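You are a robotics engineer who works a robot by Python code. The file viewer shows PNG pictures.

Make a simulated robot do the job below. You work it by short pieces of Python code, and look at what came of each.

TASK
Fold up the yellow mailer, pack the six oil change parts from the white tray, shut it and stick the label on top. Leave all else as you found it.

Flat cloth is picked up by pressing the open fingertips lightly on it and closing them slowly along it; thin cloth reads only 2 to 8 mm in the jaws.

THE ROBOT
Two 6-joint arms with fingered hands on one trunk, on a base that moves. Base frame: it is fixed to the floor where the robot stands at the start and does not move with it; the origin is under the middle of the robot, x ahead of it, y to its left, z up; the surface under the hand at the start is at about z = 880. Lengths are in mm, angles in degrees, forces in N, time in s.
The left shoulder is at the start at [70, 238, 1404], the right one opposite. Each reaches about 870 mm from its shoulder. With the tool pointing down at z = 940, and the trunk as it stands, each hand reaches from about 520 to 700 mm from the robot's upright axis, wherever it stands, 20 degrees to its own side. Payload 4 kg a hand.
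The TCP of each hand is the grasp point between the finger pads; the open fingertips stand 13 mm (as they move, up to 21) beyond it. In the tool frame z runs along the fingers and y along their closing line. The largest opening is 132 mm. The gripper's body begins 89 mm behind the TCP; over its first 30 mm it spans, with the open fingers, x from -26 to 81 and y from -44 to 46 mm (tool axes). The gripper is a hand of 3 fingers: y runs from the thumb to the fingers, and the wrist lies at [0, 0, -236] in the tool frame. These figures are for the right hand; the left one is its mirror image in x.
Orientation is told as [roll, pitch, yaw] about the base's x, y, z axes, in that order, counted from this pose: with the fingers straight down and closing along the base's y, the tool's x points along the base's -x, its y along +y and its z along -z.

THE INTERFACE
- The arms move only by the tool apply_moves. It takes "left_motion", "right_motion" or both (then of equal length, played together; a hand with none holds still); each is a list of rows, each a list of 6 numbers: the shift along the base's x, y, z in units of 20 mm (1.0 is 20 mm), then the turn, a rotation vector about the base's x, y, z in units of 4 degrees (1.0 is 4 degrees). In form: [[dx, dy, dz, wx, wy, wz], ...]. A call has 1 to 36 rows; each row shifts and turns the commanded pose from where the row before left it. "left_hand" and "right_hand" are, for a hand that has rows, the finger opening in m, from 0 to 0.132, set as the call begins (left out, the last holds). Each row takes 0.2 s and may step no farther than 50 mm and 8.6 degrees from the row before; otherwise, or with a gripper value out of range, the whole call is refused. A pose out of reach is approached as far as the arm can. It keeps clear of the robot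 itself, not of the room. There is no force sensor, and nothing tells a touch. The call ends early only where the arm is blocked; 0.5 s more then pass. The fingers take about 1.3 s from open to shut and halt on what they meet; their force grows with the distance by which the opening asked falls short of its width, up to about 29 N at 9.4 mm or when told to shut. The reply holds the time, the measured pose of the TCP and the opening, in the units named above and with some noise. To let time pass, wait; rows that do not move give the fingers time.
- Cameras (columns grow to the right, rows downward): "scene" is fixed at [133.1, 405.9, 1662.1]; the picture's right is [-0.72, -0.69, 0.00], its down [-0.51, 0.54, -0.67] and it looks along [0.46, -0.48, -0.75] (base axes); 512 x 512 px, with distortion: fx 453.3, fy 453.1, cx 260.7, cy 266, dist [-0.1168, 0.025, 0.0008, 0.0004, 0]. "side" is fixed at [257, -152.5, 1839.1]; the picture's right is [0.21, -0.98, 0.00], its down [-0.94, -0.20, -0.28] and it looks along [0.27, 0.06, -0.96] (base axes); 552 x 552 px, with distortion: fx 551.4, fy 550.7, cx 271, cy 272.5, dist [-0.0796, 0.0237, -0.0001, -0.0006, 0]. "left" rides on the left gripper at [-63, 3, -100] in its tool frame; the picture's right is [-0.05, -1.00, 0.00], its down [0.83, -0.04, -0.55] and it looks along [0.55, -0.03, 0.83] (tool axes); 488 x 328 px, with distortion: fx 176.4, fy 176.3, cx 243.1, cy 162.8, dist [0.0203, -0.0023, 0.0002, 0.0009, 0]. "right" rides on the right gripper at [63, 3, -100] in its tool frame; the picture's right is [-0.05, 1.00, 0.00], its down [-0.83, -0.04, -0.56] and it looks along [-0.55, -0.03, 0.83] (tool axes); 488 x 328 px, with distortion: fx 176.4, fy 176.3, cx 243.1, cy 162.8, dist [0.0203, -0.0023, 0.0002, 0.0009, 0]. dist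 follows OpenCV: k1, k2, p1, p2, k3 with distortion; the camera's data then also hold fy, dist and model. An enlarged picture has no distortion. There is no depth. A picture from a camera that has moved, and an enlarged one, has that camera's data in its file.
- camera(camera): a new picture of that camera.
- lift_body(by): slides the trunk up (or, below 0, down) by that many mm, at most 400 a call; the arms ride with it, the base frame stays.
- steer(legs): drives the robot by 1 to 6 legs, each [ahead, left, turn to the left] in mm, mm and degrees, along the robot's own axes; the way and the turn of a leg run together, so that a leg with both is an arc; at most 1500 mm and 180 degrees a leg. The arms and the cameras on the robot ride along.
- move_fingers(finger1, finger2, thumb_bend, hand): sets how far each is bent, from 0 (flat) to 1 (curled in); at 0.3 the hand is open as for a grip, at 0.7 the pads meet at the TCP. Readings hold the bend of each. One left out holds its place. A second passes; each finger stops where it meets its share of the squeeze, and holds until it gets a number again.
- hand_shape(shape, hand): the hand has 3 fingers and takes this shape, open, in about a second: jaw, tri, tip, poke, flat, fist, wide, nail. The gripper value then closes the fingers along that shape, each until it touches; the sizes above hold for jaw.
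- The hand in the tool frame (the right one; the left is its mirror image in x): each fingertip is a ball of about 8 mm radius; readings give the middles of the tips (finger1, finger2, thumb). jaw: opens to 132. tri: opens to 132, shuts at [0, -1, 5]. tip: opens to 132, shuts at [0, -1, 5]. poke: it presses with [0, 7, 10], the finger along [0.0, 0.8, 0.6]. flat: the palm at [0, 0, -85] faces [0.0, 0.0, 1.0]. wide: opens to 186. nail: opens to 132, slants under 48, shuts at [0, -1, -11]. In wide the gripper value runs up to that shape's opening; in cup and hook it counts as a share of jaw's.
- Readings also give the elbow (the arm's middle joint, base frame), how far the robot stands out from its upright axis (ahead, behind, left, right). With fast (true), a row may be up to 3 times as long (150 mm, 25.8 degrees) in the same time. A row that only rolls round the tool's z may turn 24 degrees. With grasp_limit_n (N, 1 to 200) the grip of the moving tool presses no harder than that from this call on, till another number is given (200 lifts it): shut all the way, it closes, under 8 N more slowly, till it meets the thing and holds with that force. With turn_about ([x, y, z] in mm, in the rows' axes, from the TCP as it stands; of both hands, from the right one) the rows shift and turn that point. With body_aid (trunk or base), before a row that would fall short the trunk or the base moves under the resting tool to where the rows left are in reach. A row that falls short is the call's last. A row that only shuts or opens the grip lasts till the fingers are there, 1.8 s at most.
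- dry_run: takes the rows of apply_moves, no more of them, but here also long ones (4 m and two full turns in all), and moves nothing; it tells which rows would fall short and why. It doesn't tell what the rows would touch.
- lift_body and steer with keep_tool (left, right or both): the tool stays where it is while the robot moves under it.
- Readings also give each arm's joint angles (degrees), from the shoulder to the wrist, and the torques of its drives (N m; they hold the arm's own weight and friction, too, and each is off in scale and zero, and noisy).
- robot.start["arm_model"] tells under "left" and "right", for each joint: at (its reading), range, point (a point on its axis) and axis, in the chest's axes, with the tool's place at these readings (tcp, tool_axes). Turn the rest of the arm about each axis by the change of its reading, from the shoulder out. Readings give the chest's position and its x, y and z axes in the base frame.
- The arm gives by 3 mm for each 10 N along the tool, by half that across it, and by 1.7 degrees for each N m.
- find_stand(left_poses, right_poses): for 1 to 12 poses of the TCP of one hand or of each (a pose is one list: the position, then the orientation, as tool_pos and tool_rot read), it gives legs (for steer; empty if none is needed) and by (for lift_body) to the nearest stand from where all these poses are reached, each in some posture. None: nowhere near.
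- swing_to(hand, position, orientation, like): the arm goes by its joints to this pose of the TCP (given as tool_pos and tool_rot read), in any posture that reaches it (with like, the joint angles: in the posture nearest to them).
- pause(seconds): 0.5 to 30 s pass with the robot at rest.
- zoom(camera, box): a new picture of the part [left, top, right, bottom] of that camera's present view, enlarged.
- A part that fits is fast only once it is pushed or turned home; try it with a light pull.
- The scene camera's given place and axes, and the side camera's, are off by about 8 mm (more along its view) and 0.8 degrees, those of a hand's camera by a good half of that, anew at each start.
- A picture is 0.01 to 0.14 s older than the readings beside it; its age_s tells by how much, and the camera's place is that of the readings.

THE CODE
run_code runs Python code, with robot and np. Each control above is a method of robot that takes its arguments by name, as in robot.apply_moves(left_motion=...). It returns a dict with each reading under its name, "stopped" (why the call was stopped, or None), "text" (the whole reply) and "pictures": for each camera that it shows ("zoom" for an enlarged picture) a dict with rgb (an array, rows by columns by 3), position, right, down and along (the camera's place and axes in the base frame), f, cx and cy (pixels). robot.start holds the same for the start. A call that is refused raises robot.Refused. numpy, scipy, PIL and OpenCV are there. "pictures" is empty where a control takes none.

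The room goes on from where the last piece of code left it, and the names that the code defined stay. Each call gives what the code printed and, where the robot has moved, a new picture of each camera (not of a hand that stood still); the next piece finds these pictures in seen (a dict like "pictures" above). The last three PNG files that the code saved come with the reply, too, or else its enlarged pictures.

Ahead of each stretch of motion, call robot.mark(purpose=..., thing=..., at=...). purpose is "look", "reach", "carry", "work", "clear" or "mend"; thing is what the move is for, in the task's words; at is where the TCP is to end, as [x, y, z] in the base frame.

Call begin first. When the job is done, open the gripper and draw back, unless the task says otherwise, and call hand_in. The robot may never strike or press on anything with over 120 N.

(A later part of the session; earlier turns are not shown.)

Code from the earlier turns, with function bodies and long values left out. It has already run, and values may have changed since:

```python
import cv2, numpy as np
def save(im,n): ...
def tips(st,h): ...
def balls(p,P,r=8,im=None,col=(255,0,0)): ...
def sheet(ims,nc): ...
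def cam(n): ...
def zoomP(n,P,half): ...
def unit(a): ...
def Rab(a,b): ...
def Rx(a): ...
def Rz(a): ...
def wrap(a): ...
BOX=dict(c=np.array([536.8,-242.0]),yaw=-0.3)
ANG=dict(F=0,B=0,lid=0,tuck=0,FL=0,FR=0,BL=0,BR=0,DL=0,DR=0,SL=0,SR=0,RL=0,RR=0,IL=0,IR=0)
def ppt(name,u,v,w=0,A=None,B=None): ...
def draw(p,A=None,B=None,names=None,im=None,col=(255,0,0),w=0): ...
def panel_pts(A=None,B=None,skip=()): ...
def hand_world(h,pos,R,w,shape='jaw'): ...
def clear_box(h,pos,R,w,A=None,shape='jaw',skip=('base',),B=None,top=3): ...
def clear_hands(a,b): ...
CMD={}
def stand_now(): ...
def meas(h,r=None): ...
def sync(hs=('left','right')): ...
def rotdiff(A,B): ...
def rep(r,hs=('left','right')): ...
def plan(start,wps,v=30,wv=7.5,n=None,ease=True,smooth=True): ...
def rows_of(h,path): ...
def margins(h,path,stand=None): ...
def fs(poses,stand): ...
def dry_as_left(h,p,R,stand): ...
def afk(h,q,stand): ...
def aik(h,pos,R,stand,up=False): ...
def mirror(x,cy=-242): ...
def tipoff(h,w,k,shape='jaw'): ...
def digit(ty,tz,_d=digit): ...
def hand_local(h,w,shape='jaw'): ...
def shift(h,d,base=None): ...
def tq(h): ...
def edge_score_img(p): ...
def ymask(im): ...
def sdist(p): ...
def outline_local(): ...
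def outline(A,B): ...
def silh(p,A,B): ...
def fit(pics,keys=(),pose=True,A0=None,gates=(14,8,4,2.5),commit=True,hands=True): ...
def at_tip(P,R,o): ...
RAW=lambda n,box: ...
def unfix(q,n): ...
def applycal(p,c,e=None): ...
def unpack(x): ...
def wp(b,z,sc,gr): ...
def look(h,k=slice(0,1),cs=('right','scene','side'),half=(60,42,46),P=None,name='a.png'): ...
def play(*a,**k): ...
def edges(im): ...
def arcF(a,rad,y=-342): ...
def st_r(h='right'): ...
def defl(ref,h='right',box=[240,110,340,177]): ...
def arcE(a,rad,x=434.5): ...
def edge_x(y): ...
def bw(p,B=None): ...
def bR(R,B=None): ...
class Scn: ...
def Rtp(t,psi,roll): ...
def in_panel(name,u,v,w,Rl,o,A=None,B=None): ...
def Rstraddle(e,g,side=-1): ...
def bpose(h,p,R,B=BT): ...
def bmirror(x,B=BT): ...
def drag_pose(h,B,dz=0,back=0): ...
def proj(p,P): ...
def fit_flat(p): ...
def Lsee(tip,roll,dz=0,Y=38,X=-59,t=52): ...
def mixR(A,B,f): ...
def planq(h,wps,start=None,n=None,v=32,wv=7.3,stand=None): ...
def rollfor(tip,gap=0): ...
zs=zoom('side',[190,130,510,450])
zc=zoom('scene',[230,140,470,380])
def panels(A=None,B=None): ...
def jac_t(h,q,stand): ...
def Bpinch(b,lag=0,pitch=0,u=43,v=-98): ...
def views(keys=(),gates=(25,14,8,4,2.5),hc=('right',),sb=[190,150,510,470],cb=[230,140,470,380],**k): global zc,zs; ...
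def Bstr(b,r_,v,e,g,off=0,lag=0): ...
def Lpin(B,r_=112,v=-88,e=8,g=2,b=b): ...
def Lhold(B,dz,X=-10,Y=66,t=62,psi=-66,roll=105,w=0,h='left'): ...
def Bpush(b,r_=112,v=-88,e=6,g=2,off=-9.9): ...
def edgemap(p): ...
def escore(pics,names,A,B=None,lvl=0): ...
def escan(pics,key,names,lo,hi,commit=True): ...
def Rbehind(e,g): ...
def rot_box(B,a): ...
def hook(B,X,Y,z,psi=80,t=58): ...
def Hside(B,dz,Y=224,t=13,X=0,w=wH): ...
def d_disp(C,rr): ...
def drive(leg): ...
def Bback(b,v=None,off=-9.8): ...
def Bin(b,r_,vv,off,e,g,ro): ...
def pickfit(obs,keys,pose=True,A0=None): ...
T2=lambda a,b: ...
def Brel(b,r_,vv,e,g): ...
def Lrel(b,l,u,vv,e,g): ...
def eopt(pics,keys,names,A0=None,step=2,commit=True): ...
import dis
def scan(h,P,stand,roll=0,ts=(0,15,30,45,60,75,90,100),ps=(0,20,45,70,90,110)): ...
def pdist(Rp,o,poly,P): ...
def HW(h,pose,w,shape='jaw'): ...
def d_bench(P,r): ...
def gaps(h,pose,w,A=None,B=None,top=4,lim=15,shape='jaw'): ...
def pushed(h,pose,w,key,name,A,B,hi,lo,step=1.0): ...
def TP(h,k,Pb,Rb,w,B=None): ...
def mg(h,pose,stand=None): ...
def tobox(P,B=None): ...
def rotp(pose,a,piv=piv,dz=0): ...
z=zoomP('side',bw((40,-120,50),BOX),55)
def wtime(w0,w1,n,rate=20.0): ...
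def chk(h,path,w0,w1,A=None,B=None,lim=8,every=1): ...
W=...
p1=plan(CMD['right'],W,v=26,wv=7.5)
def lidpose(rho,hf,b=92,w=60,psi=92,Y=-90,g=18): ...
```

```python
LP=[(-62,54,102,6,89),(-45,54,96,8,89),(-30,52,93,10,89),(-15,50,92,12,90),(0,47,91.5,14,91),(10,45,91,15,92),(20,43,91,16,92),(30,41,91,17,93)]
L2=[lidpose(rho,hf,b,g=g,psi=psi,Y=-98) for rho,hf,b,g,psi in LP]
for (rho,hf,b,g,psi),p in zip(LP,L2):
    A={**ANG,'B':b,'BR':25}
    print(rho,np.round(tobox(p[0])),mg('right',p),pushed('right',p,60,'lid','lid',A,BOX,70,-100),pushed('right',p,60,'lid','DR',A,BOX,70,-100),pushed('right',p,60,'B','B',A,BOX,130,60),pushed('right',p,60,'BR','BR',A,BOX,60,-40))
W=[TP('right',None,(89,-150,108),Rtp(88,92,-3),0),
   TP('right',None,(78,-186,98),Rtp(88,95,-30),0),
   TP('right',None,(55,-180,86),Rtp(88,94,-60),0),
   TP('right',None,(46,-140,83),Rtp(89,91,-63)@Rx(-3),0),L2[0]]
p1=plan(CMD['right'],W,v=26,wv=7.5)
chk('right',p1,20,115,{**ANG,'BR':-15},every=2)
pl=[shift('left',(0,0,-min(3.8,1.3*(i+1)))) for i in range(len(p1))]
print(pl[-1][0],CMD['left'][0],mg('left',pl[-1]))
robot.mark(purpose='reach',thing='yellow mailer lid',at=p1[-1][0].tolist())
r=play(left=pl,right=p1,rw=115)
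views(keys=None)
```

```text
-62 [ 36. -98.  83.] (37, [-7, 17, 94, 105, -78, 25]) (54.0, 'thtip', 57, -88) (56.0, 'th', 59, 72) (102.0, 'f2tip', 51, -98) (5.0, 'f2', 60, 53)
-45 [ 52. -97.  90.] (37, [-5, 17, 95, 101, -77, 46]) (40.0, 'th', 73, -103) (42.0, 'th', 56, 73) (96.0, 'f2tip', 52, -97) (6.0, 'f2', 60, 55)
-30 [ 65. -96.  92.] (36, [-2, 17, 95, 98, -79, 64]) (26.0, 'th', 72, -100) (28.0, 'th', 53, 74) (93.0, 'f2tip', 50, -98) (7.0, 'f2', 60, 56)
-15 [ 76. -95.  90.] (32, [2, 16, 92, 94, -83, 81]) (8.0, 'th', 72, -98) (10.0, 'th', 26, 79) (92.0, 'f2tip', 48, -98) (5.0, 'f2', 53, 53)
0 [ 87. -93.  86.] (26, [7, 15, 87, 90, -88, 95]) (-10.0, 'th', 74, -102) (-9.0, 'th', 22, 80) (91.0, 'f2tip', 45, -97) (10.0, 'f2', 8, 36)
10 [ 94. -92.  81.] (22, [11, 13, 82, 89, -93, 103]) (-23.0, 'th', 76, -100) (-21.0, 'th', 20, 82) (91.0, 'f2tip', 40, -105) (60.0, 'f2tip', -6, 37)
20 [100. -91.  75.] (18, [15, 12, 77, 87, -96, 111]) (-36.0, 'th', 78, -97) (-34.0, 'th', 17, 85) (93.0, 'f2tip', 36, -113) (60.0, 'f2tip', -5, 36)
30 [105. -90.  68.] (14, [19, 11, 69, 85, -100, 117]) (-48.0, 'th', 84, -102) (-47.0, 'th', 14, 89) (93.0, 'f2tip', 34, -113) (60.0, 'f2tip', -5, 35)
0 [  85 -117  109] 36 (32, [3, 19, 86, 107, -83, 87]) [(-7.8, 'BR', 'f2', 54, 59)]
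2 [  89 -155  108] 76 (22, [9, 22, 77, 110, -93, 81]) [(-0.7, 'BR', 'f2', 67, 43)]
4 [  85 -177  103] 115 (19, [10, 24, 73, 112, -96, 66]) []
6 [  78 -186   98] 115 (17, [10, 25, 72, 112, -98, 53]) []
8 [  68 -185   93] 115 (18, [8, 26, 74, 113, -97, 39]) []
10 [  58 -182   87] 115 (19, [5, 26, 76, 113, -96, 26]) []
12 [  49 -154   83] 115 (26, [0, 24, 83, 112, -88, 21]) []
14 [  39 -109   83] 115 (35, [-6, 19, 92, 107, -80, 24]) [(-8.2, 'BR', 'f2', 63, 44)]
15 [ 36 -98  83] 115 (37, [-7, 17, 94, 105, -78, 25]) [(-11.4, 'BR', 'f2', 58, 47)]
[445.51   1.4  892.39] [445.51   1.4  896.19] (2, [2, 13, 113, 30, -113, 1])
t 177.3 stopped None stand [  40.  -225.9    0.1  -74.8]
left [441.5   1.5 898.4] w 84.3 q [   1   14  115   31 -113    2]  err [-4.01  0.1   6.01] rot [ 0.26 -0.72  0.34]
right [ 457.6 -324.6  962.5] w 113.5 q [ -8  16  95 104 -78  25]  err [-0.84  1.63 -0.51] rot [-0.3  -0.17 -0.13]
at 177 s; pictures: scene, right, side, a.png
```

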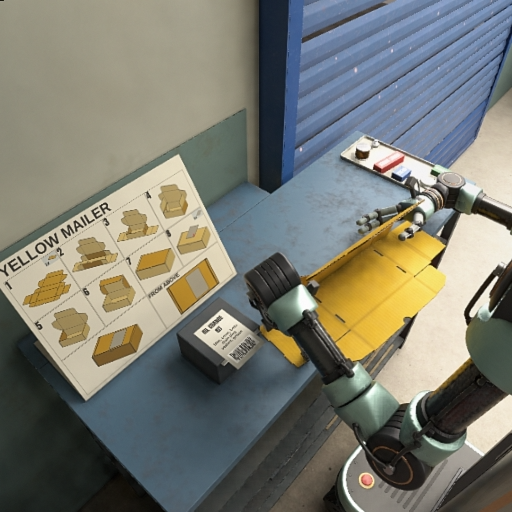

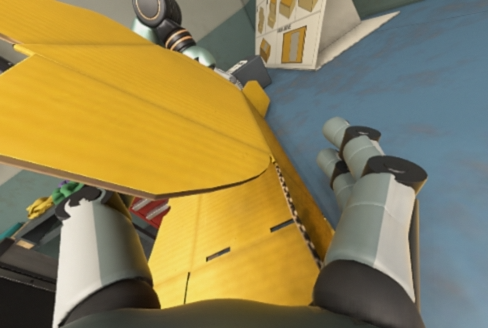

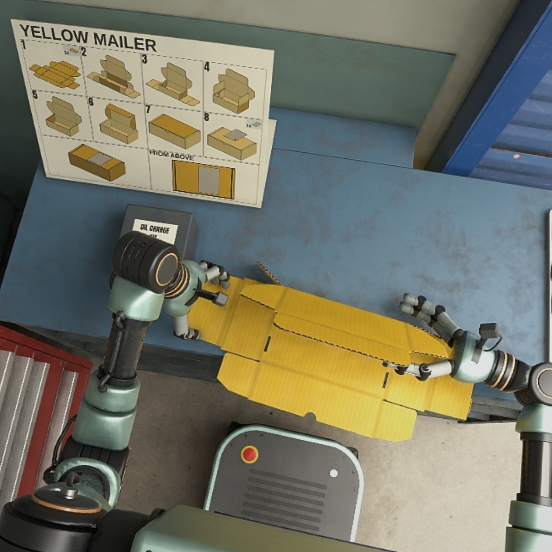

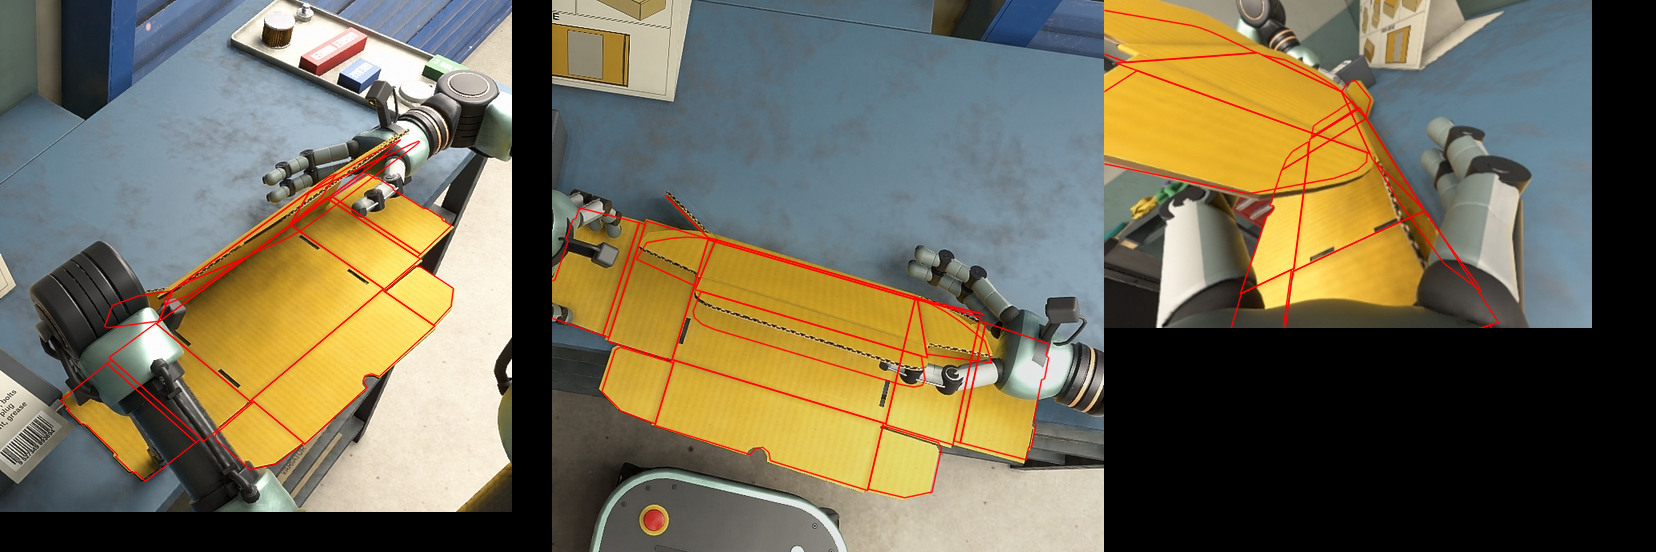

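```python
p2=plan(CMD['right'],L2[1:],v=14,wv=7.0)
print(len(p2))
robot.mark(purpose='work',thing='yellow mailer lid',at=p2[-1][0].tolist())
r=play(right=p2,rw=60)
ANG.update(B=92,lid=-47,BR=20)
views(keys=('B','lid'))
```

```text
16
t 181.1 stopped None stand [  40.1 -225.9    0.1  -76.2]
left [445.3   0.9 898.3] w 85.0 q [   1   14  115   31 -113    2]  err [-0.21 -0.5   5.91] rot [ 0.24 -0.81  0.26]
right [ 526.3 -322.2  947.6] w 34.3 q [  18   11   71   85 -100  118]  err [-0.84  0.84 -0.7 ] rot [ 0.08 -0.1  -0.35]
box [ 422.51 -224.17   -6.63] {'B': (38.5, 1), 'lid': (-2.9, 5)} n 240 rms 1.13
at 181 s; pictures: scene, right, side, a.png
```

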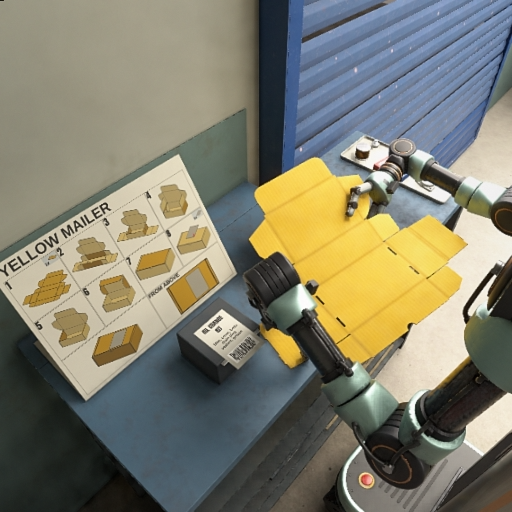

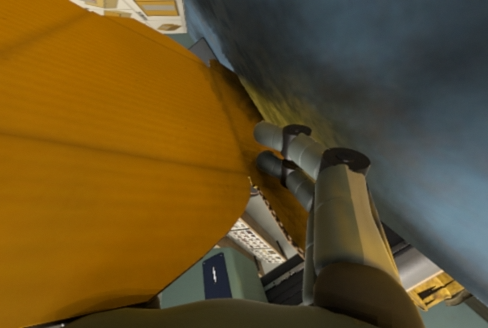

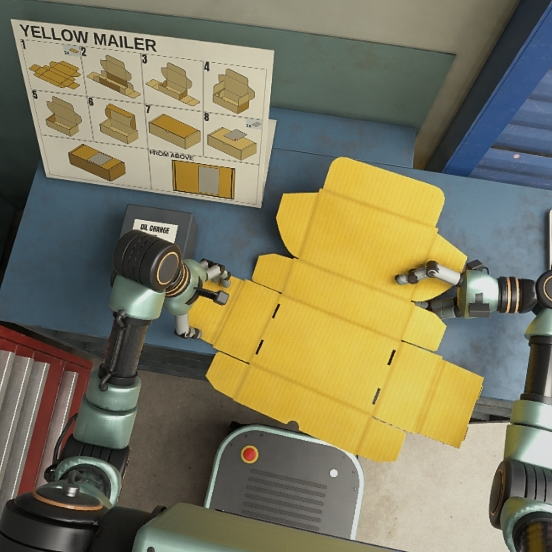

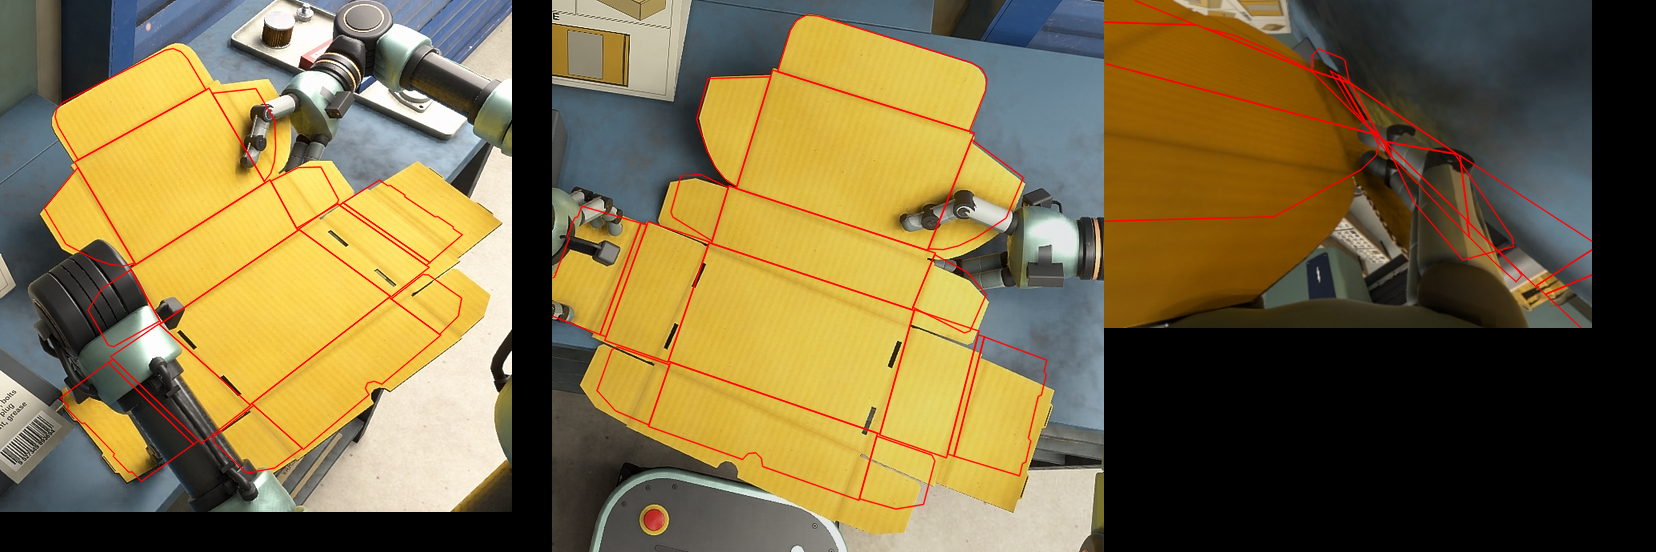

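```python
print(r['text'])
BOX.update(c=np.array([405.,-222.]),yaw=-11); ANG.update(B=48,lid=-10,BR=0,BL=-20,roll=-5,up=10)
views(keys=('B','lid','roll','pitch','up','SL','BR','BL'),gates=(40,25,14,8,4,2.5),sb=[190,140,510,470])
print(BOX,ANG)
```

```text
time_s: 181.1
left_tool_pos: [445.3, 0.9, 898.3]
left_tool_rot: [2.6, -14.6, -101.2]
left_width: 85.0
left_shape: jaw
left_bend: [0.45, 0.44, 0.44]
left_fingertips: [[-12.4, 49.2, 5.5], [11.5, 50.7, 5.2], [-0.1, -50.2, 4.0]]
left_joint angles: [1.1, 13.6, 0.0, 115.0, 31.1, -112.8, 2.2]
left_joint torques: [1.86, 4.51, -0.42, 2.17, 0.58, -1.02, 0.1]
left_elbow: [145.9, 84.4, 1018.3]
right_tool_pos: [526.3, -322.2, 947.6]
right_tool_rot: [-73.1, -29.9, 178.3]
right_width: 34.3
right_shape: jaw
right_bend: [0.64, 0.62, 0.57]
right_fingertips: [[11.9, 19.4, 4.7], [-12.6, 20.6, 4.4], [0.5, -30.1, 3.7]]
right_joint angles: [18.3, 10.8, 0.0, 71.2, 85.2, -100.1, 118.1]
right_joint torques: [13.7, 1.46, 0.8, 5.57, 0.57, -0.11, 0.21]
right_elbow: [237.1, -521.9, 1041.6]
right joints allow a turn about the tool's z of: [50.0, -290.0]
trunk travel left (down, up): [-775.0, 165.0]
robot x, y, heading: [40.1, -225.9, 0.1]
stands out: [579.0, 269.0, 371.0, 372.0]
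chest position: [42.5, -227.3, 1328.3]
chest axes: [[1.0, -0.0011, -0.0016], [0.0011, 1.0, 0.0007], [0.0016, -0.0007, 1.0]]
box [ 404.93 -212.09  -11.88] {'B': (24.8, 1), 'lid': (3.8, 11), 'roll': (-8.3, 0), 'pitch': (-0.9, 0), 'up': (29.5, 0), 'SL': (4.1, 8), 'BR': (-10.2, 30), 'BL': (-5.2, 30)} n 792 rms 0.72
{'c': array([ 404.93, -212.09]), 'yaw': np.float64(-11.878787721163262)} {'F': 0, 'B': np.float64(24.835288816783834), 'lid': np.float64(3.845100957485147), 'tuck': 0, 'FL': 0, 'FR': 0, 'BL': np.float64(-5.239107925962647), 'BR': np.float64(-10.181307737117255), 'DL': 0, 'DR': 0, 'SL': np.float64(4.10916690327202), 'SR': 0, 'RL': 0, 'RR': 0, 'IL': 0, 'IR': 0, 'pitch': np.float64(-0.9287030702339252), 'roll': np.float64(-8.300180496131661), 'up': np.float64(29.462711815949447)}
at 181 s; pictures: a.png
```

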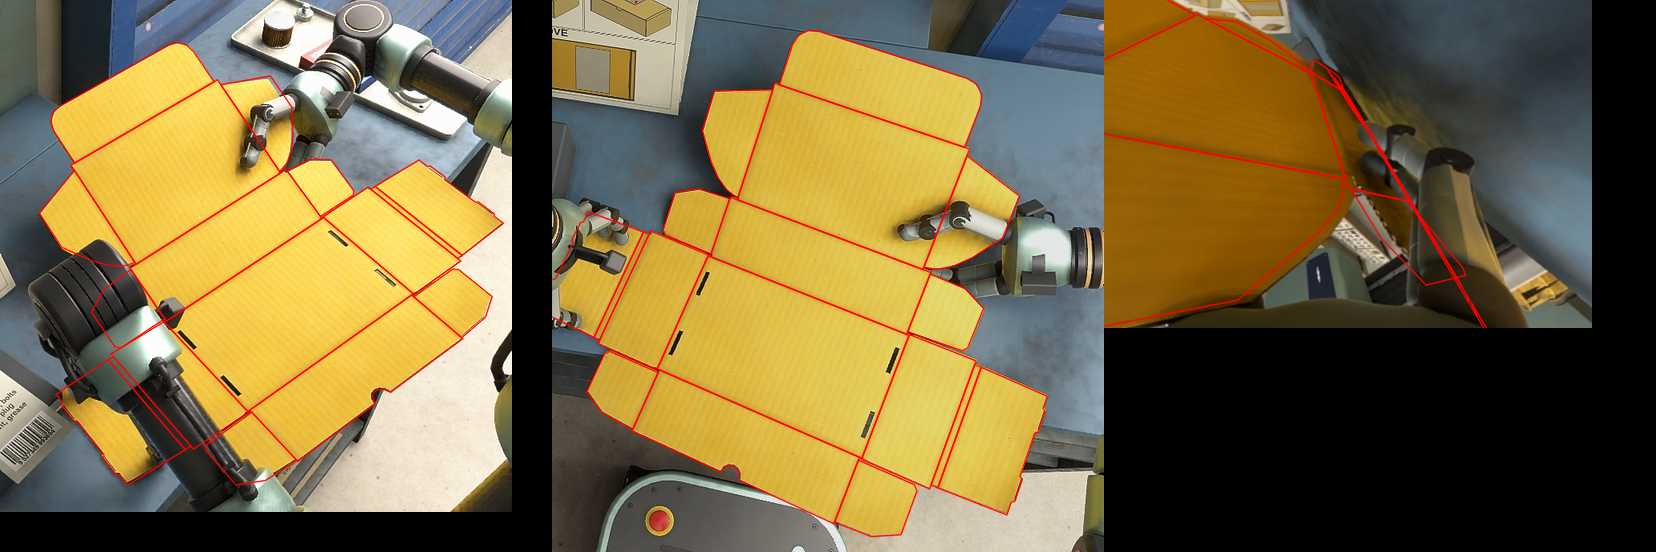

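```python
T=tips(r,'right'); TL=tips(r,'left')
PP=panels(ANG,BOX)
for n in ('B','lid'):
    Rp,o,poly=PP[n]; print(n,(T-o)@Rp)
Rp,o,poly=PP['IL']; print('IL',(TL-o)@Rp, o, Rp)
print(PP['base'])
Rp,o,poly=PP['B']; print('hand in B frame',Rp.T@(meas('right')[0]-o),Rp.T@meas('right')[1])
za=zoomP('side',T.mean(0),45); zb=zoomP('scene',T.mean(0),45); zl=cam('left')
save(sheet([balls(za,T),balls(zb,T),draw(zl)],3),'a.png')
```

```text
B [[ 67.91 -85.07 -33.2 ]
 [ 53.41 -91.12 -14.37]
 [ 99.48 -76.3    5.62]]
lid [[ -3.01 -85.07 -33.08]
 [-16.22 -91.12 -13.31]
 [ 31.09 -76.3    3.55]]
IL [[ 15.5  -45.52   9.52]
 [ 39.09 -46.67   5.52]
 [ 26.    54.05   6.42]] [443.6  -27.88 888.91] [[ 0.2  -0.98 -0.01]
 [ 0.98  0.2   0.08]
 [-0.07 -0.02  1.  ]]
(array([[ 0.98,  0.2 ,  0.01],
       [-0.2 ,  0.97,  0.15],
       [ 0.02, -0.14,  0.99]]), array([ 404.94, -211.89,  910.68]), array([[  66.5,  113.2],
       [ -66.5,  113.2],
       [ -66.5, -113.2],
       [  66.5, -113.2]]))
hand in B frame [ 77.56 -87.35 -12.19] [[ 0.56 -0.76 -0.33]
 [ 0.22 -0.25  0.94]
 [-0.8  -0.6   0.03]]
at 181 s; pictures: a.png
```

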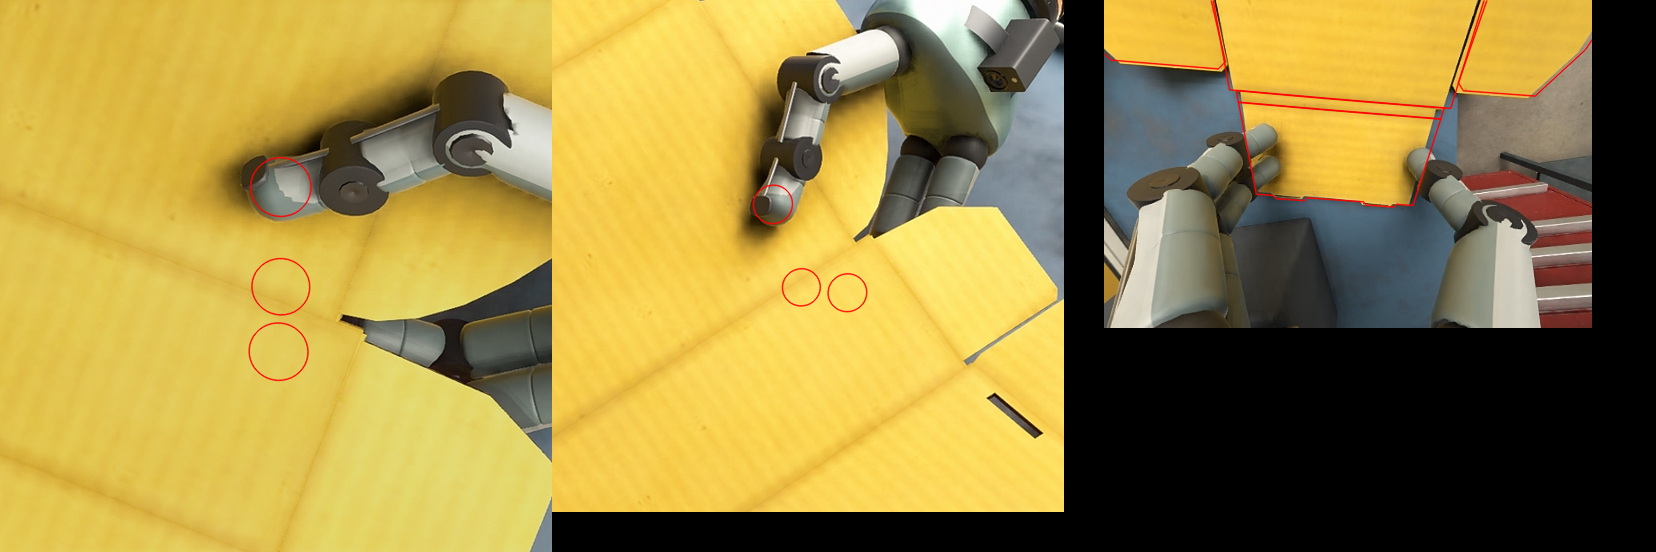

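```python
Rw,ow,_=panels(ANG,BOX)['B']
hp=Rw.T@(CMD['right'][0]-ow); hR=Rw.T@CMD['right'][1]
A1={**ANG,'roll':0,'pitch':0,'up':0,'SL':0}; 
def wallgrip(f):
    A={k:(1-min(1,f*1.5))*ANG[k]+min(1,f*1.5)*A1[k] for k in ANG}; A['B']=ANG['B']+(80-ANG['B'])*f
    B={'c':BOX['c']+(np.array([432.,-226.])-BOX['c'])*f,'yaw':BOX['yaw']+(-3.5-BOX['yaw'])*f}
    Rp,o,_=panels(A,B)['B']; return (o+Rp@hp,Rp@hR),A,B
W=[wallgrip(f)[0] for f in (0.25,0.5,0.75,1.0)]
p=plan(CMD['right'],W,v=12,wv=6)
print(len(p),[ (np.round(x[0]),mg('right',x)) for x in W])
pl=[shift('left',(0,0,min(4.8,1.6*(i+1)))) for i in range(len(p))]
robot.mark(purpose='mend',thing='yellow mailer',at=p[-1][0].tolist())
r=play(left=pl,right=p)
_,A,B=wallgrip(1); ANG.update(A); BOX.update(B)
views(keys=('B','lid','roll','pitch','up'),gates=(30,20,14,8,4,2.5),sb=[190,140,510,470])
print(r['right_fingertips'],r['right_bend'])
```

```text
12 [(array([ 531., -321.,  949.]), (14, [20, 11, 70, 84, -100, 104])), (array([ 530., -321.,  947.]), (15, [19, 11, 72, 84, -99, 91])), (array([ 525., -321.,  949.]), (17, [16, 11, 76, 84, -97, 79])), (array([ 519., -320.,  957.]), (19, [13, 12, 83, 83, -95, 69]))]
t 184.6 stopped None stand [  40.1 -225.9    0.1  -75.2]
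left [442.    1.7 899.3] w 85.1 q [   2   14  115   31 -114    2]  err [-3.51  0.3   2.11] rot [0.11 0.1  0.33]
right [ 517.7 -317.4  956.8] w 58.4 q [ 12  12  84  82 -95  69]  err [-0.82  2.15 -0.08] rot [-0.11 -0.23 -0.15]
box [ 420.42 -218.91   -7.11] {'B': (49.1, 1), 'lid': (13.5, 13), 'roll': (-0.5, 0), 'pitch': (0.7, 0), 'up': (2.9, 0)} n 809 rms 0.92
[[11.6, 36.5, 6.2], [-11.6, 38.3, 6.5], [-0.1, -39.4, 4.4]] [0.52, 0.52, 0.53]
at 185 s; pictures: scene, right, side, a.png
```

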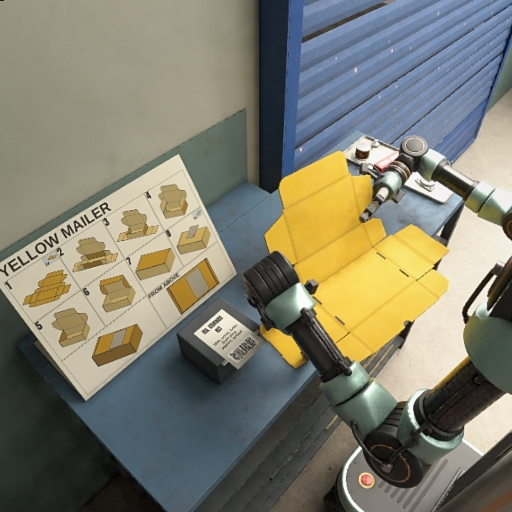

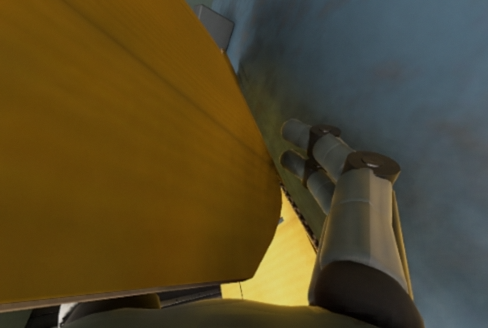

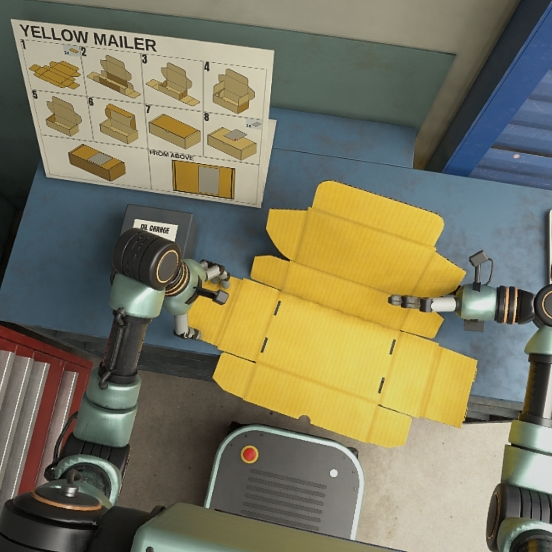

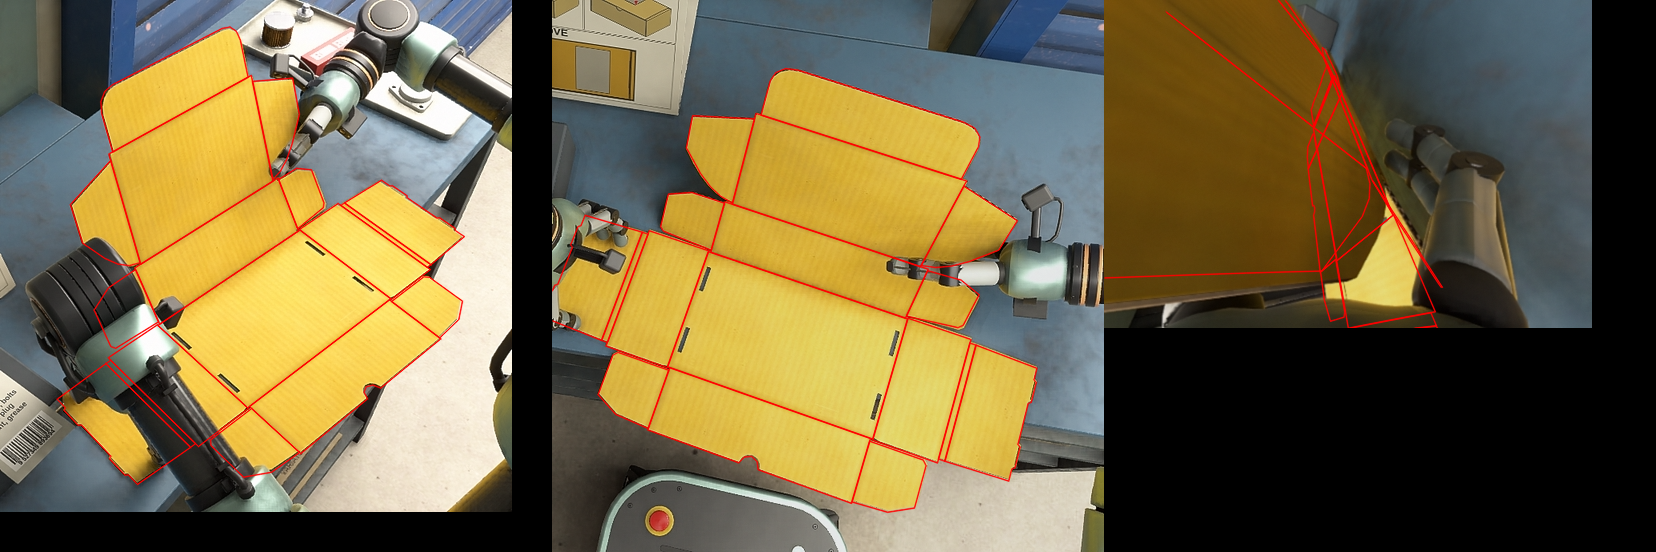

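```python
ANG.update(roll=0,pitch=0,up=0)
views(keys=('B','lid','BR','BL','DR'),gates=(10,6,4,2.5),sb=[190,140,510,470])
T=tips(r,'right'); PP=panels(ANG,BOX)
for n in ('B','lid'):
    Rp,o,poly=PP[n]; print(n,(T-o)@Rp)
print(gaps('right',meas('right'),58,top=6,lim=30))
za=zoomP('side',T.mean(0),55); zb=zoomP('scene',T.mean(0),55)
save(sheet([draw(za),draw(zb),zb['rgb']],3),'a.png')
print(tq('right'),tq('left'))
```

```text
box [ 420.77 -220.07   -6.9 ] {'B': (51.0, 1), 'lid': (11.1, 9), 'BR': (-5.3, 40), 'BL': (-6.5, 29), 'DR': (-0.2, 25)} n 778 rms 1.16
B [[ 79.44 -84.24 -23.14]
 [ 58.57 -90.82 -15.22]
 [ 97.14 -71.98  50.59]]
lid [[  6.08 -84.24 -24.78]
 [-12.87 -90.82 -12.99]
 [ 37.64 -71.98  44.18]]
[(0.3, 'DR', 'palm', 78, 62), (4.4, 'B', 'f2tip', 59, -92), (6.2, 'BR', 'f2', 40, 74), (7.4, 'lid', 'f2tip', -12, -92), (22.0, 'bench', 'f2')]
[12.23  3.58  5.79  0.55  0.19  0.14] [4.76 5.12 3.84 0.45 0.04 0.08]
at 185 s; pictures: a.png
```

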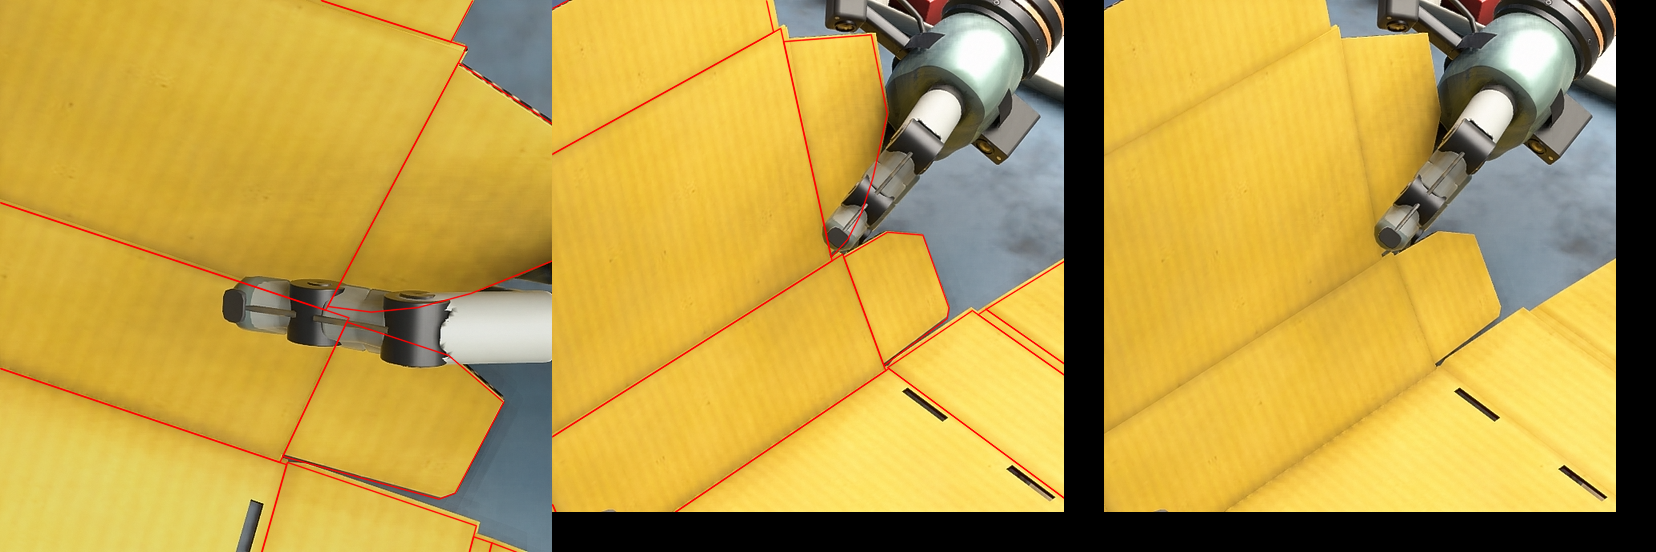

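```python
print(tobox(CMD['right'][0]), Rz(-BOX['yaw'])@CMD['right'][1])
R0=Rz(-BOX['yaw'])@CMD['right'][1]
W=[TP('right',None,(112,-140,78),R0,0),TP('right',None,(118,-190,80),Rtp(86,95,8)@Rx(-5),0)]
p=plan(CMD['right'],W,v=24,wv=7)
chk('right',p,58,58,lim=12)
pl=[shift('left',(0,0,-min(9.0,2.0*(i+1)))) for i in range(len(p))]
print(pl[-1][0],mg('left',pl[-1]))
robot.mark(purpose='mend',thing='yellow mailer back wall',at=p[-1][0].tolist())
r=play(left=pl,right=p)
views(keys=('B','lid'),gates=(40,25,14,8,4,2.5),sb=[190,140,510,470])
print(r['left_fingertips'])
```

```text
[109.   -87.02  76.68] [[ 0.87  0.47 -0.15]
 [ 0.28 -0.22  0.93]
 [ 0.41 -0.85 -0.33]]
0 [110 -99  77] 58 (19, [13, 14, 82, 85, -95, 68]) [(5.4, 'B', 'f2tip', 60, -105), (6.1, 'BR', 'f2tip', -3, 60), (7.9, 'lid', 'f2tip', -11, -105)]
1 [ 111 -120   77] 58 (19, [13, 17, 82, 88, -96, 67]) [(4.2, 'BR', 'f2tip', 18, 61)]
2 [ 112 -137   78] 58 (18, [13, 19, 81, 90, -96, 67]) [(3.2, 'BR', 'f2tip', 35, 62)]
3 [ 113 -149   78] 58 (18, [13, 21, 79, 93, -96, 69]) [(1.0, 'BR', 'f2tip', 46, 61)]
4 [ 115 -161   79] 58 (18, [13, 22, 77, 95, -97, 73]) [(-0.5, 'BR', 'f2tip', 57, 59)]
5 [ 116 -171   79] 58 (18, [13, 23, 74, 98, -97, 77]) [(-0.2, 'BR', 'f2tip', 66, 58)]
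6 [ 117 -180   79] 58 (18, [13, 24, 73, 100, -97, 81]) [(4.1, 'BR', 'f2tip', 74, 57)]
7 [ 118 -186   80] 58 (18, [13, 25, 71, 102, -97, 85]) [(8.7, 'BR', 'f2tip', 79, 56)]
8 [ 118 -190   80] 58 (18, [13, 25, 70, 104, -96, 89]) [(11.3, 'BR', 'f2tip', 81, 55)]
9 [ 118 -190   80] 58 (18, [13, 25, 70, 105, -96, 92]) [(11.5, 'BR', 'f2tip', 81, 54)]
[445.51   1.4  888.19] (2, [2, 12, 112, 30, -112, 0])
t 187.7 stopped None stand [  40.  -225.9    0.1  -74.8]
left [443.    0.9 897.7] w 85.1 q [   1   14  115   31 -112    2]  err [-2.51 -0.5   9.51] rot [  85.19  -61.18 -110.75]
right [ 512.4 -419.6  959.4] w 58.8 q [ 12  25  71 105 -96  92]  err [-2.69  3.27 -0.8 ] rot [ -23.47  107.47 -104.73]
box [ 420.83 -220.14   -6.93] {'B': (52.5, 2), 'lid': (11.8, 9)} n 846 rms 1.14
[[-12.4, 49.2, 5.5], [11.7, 50.8, 5.7], [0.5, -51.5, 4.8]]
at 188 s; pictures: scene, right, side, a.png
```

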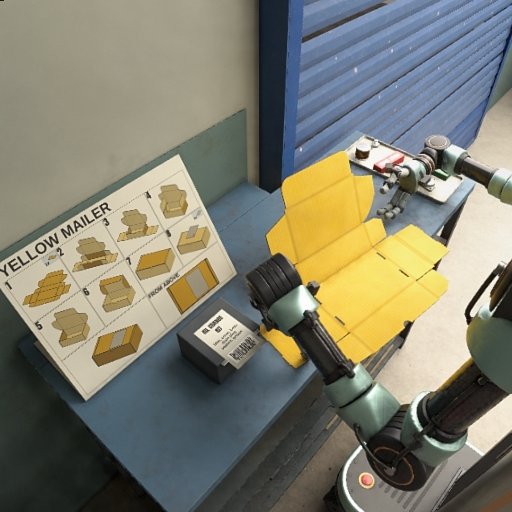

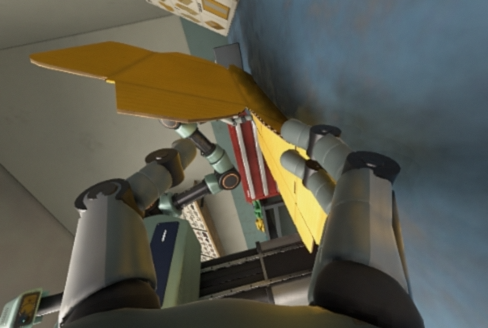

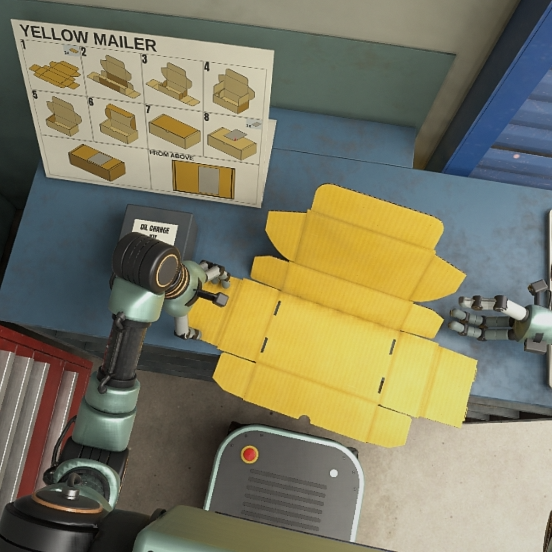

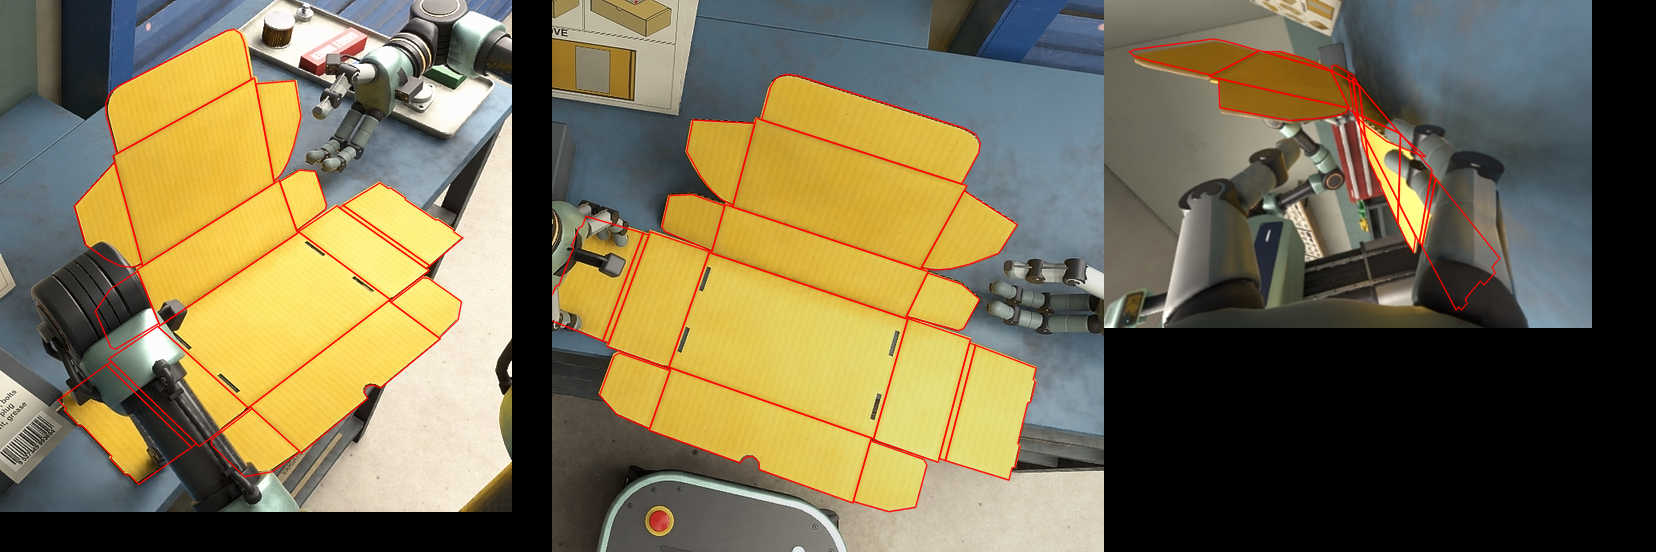

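```python
import types
deps=set()
def walk(c):
    for i in dis.get_instructions(c):
        if i.opname=='LOAD_GLOBAL': deps.add(i.argval)
    for k in c.co_consts:
        if isinstance(k,types.CodeType): walk(k)
for k,v in list(globals().items()):
    if isinstance(v,types.FunctionType): walk(v.__code__)
for v in vars(Scn).values():
    if isinstance(v,types.FunctionType): walk(v.__code__)
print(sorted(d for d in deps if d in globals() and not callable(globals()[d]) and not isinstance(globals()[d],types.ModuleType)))
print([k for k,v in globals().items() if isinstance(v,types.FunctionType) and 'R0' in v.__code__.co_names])
R0=np.diag([-1.,1.,-1.])
print(meas('right')[1],CMD['right'][1],meas('left')[1],CMD['left'][1])
```

```text
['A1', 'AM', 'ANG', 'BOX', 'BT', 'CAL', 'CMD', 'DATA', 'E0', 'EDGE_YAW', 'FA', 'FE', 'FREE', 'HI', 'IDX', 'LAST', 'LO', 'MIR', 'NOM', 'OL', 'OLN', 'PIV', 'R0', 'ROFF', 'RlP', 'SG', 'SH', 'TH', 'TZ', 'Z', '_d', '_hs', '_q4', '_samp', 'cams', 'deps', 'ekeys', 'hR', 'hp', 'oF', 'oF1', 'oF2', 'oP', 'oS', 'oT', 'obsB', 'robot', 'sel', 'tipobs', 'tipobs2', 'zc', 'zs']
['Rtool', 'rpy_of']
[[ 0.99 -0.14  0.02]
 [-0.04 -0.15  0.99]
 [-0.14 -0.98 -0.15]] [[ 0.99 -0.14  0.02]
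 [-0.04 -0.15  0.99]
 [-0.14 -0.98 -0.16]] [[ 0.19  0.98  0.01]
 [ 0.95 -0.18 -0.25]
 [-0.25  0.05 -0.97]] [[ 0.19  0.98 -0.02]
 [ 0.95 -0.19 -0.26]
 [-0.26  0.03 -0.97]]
at 188 s; pictures: none, as the robot has not moved
```

```python
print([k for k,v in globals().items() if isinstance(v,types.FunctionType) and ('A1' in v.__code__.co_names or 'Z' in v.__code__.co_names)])
def backpose(b,rr,v,rho,g=10,off=9.9,w=58):
    br=np.radians(b); u=np.array([np.cos(br),0,np.sin(br)]); nn=np.array([np.sin(br),0,-np.cos(br)])
    Pb=np.array([66.5,v,1.25])+rr*u+off*nn
    z=unit(np.array([0,np.cos(np.radians(g)),0])-np.sin(np.radians(g))*nn)
    y=np.array([-np.sin(np.radians(rho)),0,-np.cos(np.radians(rho))]); y=unit(y-(y@z)*z)
    return TP('right','f2',Pb,Rab(z,y),w)
BP_=[(52,66,-150,24,4,24),(52,66,-90,24,4,20),(54,65,-45,23,5,11),(68,62,-25,14,7,9.9),(85,60,-22,2,9,9.9),(105,58,-22,-14,10,9.9),(122,56,-22,-28,10,9.9),(138,55,-22,-42,10,9.9)]
WB=[backpose(*x) for x in BP_]
for x,p in zip(BP_,WB):
    A={**ANG,'B':x[0]}
    print(x,np.round(p[0]),mg('right',p),pushed('right',p,58,'B','B',A,BOX,170,30),gaps('right',p,58,A,None,4,12))
pB=plan(CMD['right'],WB,v=22,wv=6.5)
print(len(pB)); chk('right',pB[:9],58,58,lim=10)
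print(clear_hands(hand_world('left',*CMD['left'],84),hand_world('right',*WB[-1],58)))
print(gaps('left',meas('left'),84,{**ANG,'B':138},None,5,40))
```

```text
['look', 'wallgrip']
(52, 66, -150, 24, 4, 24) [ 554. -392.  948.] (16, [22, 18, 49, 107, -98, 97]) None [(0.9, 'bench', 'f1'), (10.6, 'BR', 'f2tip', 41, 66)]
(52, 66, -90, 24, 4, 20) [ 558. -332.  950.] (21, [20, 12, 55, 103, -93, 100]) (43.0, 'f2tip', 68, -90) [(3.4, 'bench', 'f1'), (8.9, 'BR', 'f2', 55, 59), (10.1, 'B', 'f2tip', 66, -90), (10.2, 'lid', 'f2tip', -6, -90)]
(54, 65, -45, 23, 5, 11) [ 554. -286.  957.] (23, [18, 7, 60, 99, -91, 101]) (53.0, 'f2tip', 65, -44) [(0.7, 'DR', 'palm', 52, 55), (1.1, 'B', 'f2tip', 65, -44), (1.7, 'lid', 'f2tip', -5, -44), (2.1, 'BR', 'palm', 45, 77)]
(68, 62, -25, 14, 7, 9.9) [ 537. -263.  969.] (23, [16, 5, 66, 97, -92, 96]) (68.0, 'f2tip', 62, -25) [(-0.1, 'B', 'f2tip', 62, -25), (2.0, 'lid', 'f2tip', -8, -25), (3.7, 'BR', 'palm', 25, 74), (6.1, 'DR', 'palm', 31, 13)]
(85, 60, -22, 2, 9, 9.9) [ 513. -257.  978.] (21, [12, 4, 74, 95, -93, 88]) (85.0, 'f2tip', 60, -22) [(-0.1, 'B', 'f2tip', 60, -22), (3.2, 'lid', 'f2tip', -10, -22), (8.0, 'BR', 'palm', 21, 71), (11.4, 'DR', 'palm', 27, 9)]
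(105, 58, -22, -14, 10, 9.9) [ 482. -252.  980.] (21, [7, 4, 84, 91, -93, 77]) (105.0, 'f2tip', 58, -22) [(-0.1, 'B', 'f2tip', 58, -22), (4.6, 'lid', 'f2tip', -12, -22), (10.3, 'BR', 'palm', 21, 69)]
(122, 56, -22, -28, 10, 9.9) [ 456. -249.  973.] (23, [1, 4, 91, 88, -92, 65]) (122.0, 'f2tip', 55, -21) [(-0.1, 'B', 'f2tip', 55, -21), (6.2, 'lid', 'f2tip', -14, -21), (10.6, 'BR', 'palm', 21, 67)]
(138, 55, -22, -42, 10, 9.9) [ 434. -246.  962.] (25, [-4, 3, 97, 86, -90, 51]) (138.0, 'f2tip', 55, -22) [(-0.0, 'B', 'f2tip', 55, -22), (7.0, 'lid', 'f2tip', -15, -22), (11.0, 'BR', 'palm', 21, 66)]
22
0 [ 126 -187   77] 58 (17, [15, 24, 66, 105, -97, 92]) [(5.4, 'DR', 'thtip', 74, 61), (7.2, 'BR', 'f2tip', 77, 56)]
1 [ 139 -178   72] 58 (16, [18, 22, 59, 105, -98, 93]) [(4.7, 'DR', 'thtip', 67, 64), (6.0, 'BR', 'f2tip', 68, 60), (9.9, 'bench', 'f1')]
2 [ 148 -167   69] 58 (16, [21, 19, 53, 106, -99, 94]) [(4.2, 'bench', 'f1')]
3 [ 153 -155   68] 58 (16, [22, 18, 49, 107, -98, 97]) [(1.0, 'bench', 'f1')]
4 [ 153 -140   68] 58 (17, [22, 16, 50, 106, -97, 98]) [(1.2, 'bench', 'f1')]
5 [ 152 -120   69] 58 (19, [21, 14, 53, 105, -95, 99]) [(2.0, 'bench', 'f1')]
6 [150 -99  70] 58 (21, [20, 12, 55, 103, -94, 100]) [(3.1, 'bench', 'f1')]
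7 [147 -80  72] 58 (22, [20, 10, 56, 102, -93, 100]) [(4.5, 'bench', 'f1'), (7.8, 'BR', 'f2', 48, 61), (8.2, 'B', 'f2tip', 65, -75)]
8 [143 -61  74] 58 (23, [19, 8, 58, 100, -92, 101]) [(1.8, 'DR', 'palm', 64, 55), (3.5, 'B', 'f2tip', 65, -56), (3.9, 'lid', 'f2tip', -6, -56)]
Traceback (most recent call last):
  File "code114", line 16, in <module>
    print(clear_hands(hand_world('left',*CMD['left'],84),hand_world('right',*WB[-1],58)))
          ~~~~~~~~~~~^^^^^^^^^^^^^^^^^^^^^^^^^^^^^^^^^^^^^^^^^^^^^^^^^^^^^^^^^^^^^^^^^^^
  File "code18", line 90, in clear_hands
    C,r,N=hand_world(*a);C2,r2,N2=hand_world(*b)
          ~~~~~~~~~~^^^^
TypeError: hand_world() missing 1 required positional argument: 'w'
at 188 s; pictures: none, as the robot has not moved
```

```python
BP_=[(52,76,-176,23,3,24),(52,76,-140,23,4,25),(52,74,-90,23,4,21),(54,70,-45,22,5,12),(68,63,-25,14,7,9.9),(85,60,-22,2,9,9.9),(105,58,-22,-14,10,9.9),(122,56,-22,-28,10,9.9),(138,55,-22,-42,10,9.9)]
WB=[backpose(*x) for x in BP_]
pB=plan(CMD['right'],WB,v=22,wv=6.5)
print(len(pB)); chk('right',pB[:10],58,58,lim=10)
print(clear_hands(('left',*CMD['left'],84),('right',*WB[-1],58)))
for b in (90,100,110,120,130,138): print(b,[g for g in gaps('left',meas('left'),84,{**ANG,'B':b},None,7,40) if g[1] in ('DL','BL','lid','tuck')])
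```

```text
23
0 [ 127 -189   79] 58 (18, [15, 24, 66, 105, -97, 92]) [(7.2, 'DR', 'thtip', 76, 64), (9.7, 'BR', 'f2tip', 79, 59)]
1 [ 142 -186   78] 58 (16, [18, 23, 59, 106, -98, 93]) []
2 [ 153 -183   77] 58 (15, [21, 21, 53, 107, -99, 95]) []
3 [ 159 -180   76] 58 (15, [23, 20, 49, 109, -99, 97]) [(9.5, 'bench', 'f1')]
4 [ 160 -161   76] 58 (16, [23, 18, 49, 107, -99, 97]) [(8.8, 'bench', 'f1')]
5 [ 159 -140   76] 58 (17, [22, 16, 51, 106, -97, 98]) [(8.4, 'bench', 'f1')]
6 [ 157 -121   76] 58 (19, [22, 14, 53, 105, -95, 99]) [(8.7, 'bench', 'f1')]
7 [ 155 -101   76] 58 (21, [21, 12, 55, 103, -94, 99]) [(9.1, 'bench', 'f1')]
8 [153 -82  77] 58 (22, [20, 10, 56, 102, -93, 100]) [(9.8, 'bench', 'f1')]
9 [148 -63  79] 58 (23, [20, 8, 58, 101, -92, 100]) [(4.1, 'DR', 'palm', 66, 61), (5.4, 'B', 'f2tip', 71, -58), (5.4, 'lid', 'f2tip', 0, -58)]
('cam-thtip', 180.4)
90 [(31.7, 'BL', 'f1', 98, -39)]
100 [(20.6, 'DL', 'cam', 80, -85), (29.1, 'BL', 'f1', 99, -40)]
110 [(4.7, 'DL', 'cam', 80, -86), (27.6, 'BL', 'f1', 99, -40)]
120 [(9.8, 'DL', 'cam', 80, -88), (27.3, 'BL', 'f1tip', 95, -30)]
130 [(26.1, 'BL', 'f1tip', 96, -30), (30.6, 'DL', 'cam', 80, -81)]
138 [(25.2, 'BL', 'f1tip', 94, -27)]
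at 188 s; pictures: none, as the robot has not moved
```

```python
pB=plan(CMD['right'],WB[:7],v=24,wv=6.5)
robot.mark(purpose='work',thing='yellow mailer back wall',at=pB[-1][0].tolist())
r=play(right=pB)
ANG.update(B=105)
views(keys=('B','lid'),gates=(25,14,8,4,2.5),sb=[190,140,510,470])
```

```text
t 191.6 stopped None stand [  40.  -225.9    0.1  -76.1]
left [442.8   1.  897.5] w 84.2 q [   1   14  115   31 -112    2]  err [-2.71 -0.4   9.31] rot [ 0.2  -1.5   0.24]
right [ 481.2 -249.6  978.9] w 58.4 q [  6   3  85  91 -93  77]  err [-0.38  2.63 -0.79] rot [ 0.07 -0.31 -0.36]
box [ 420.36 -220.47   -7.13] {'B': (101.2, 82), 'lid': (18.4, 151)} n 938 rms 0.93
at 192 s; pictures: scene, right, side, a.png
```

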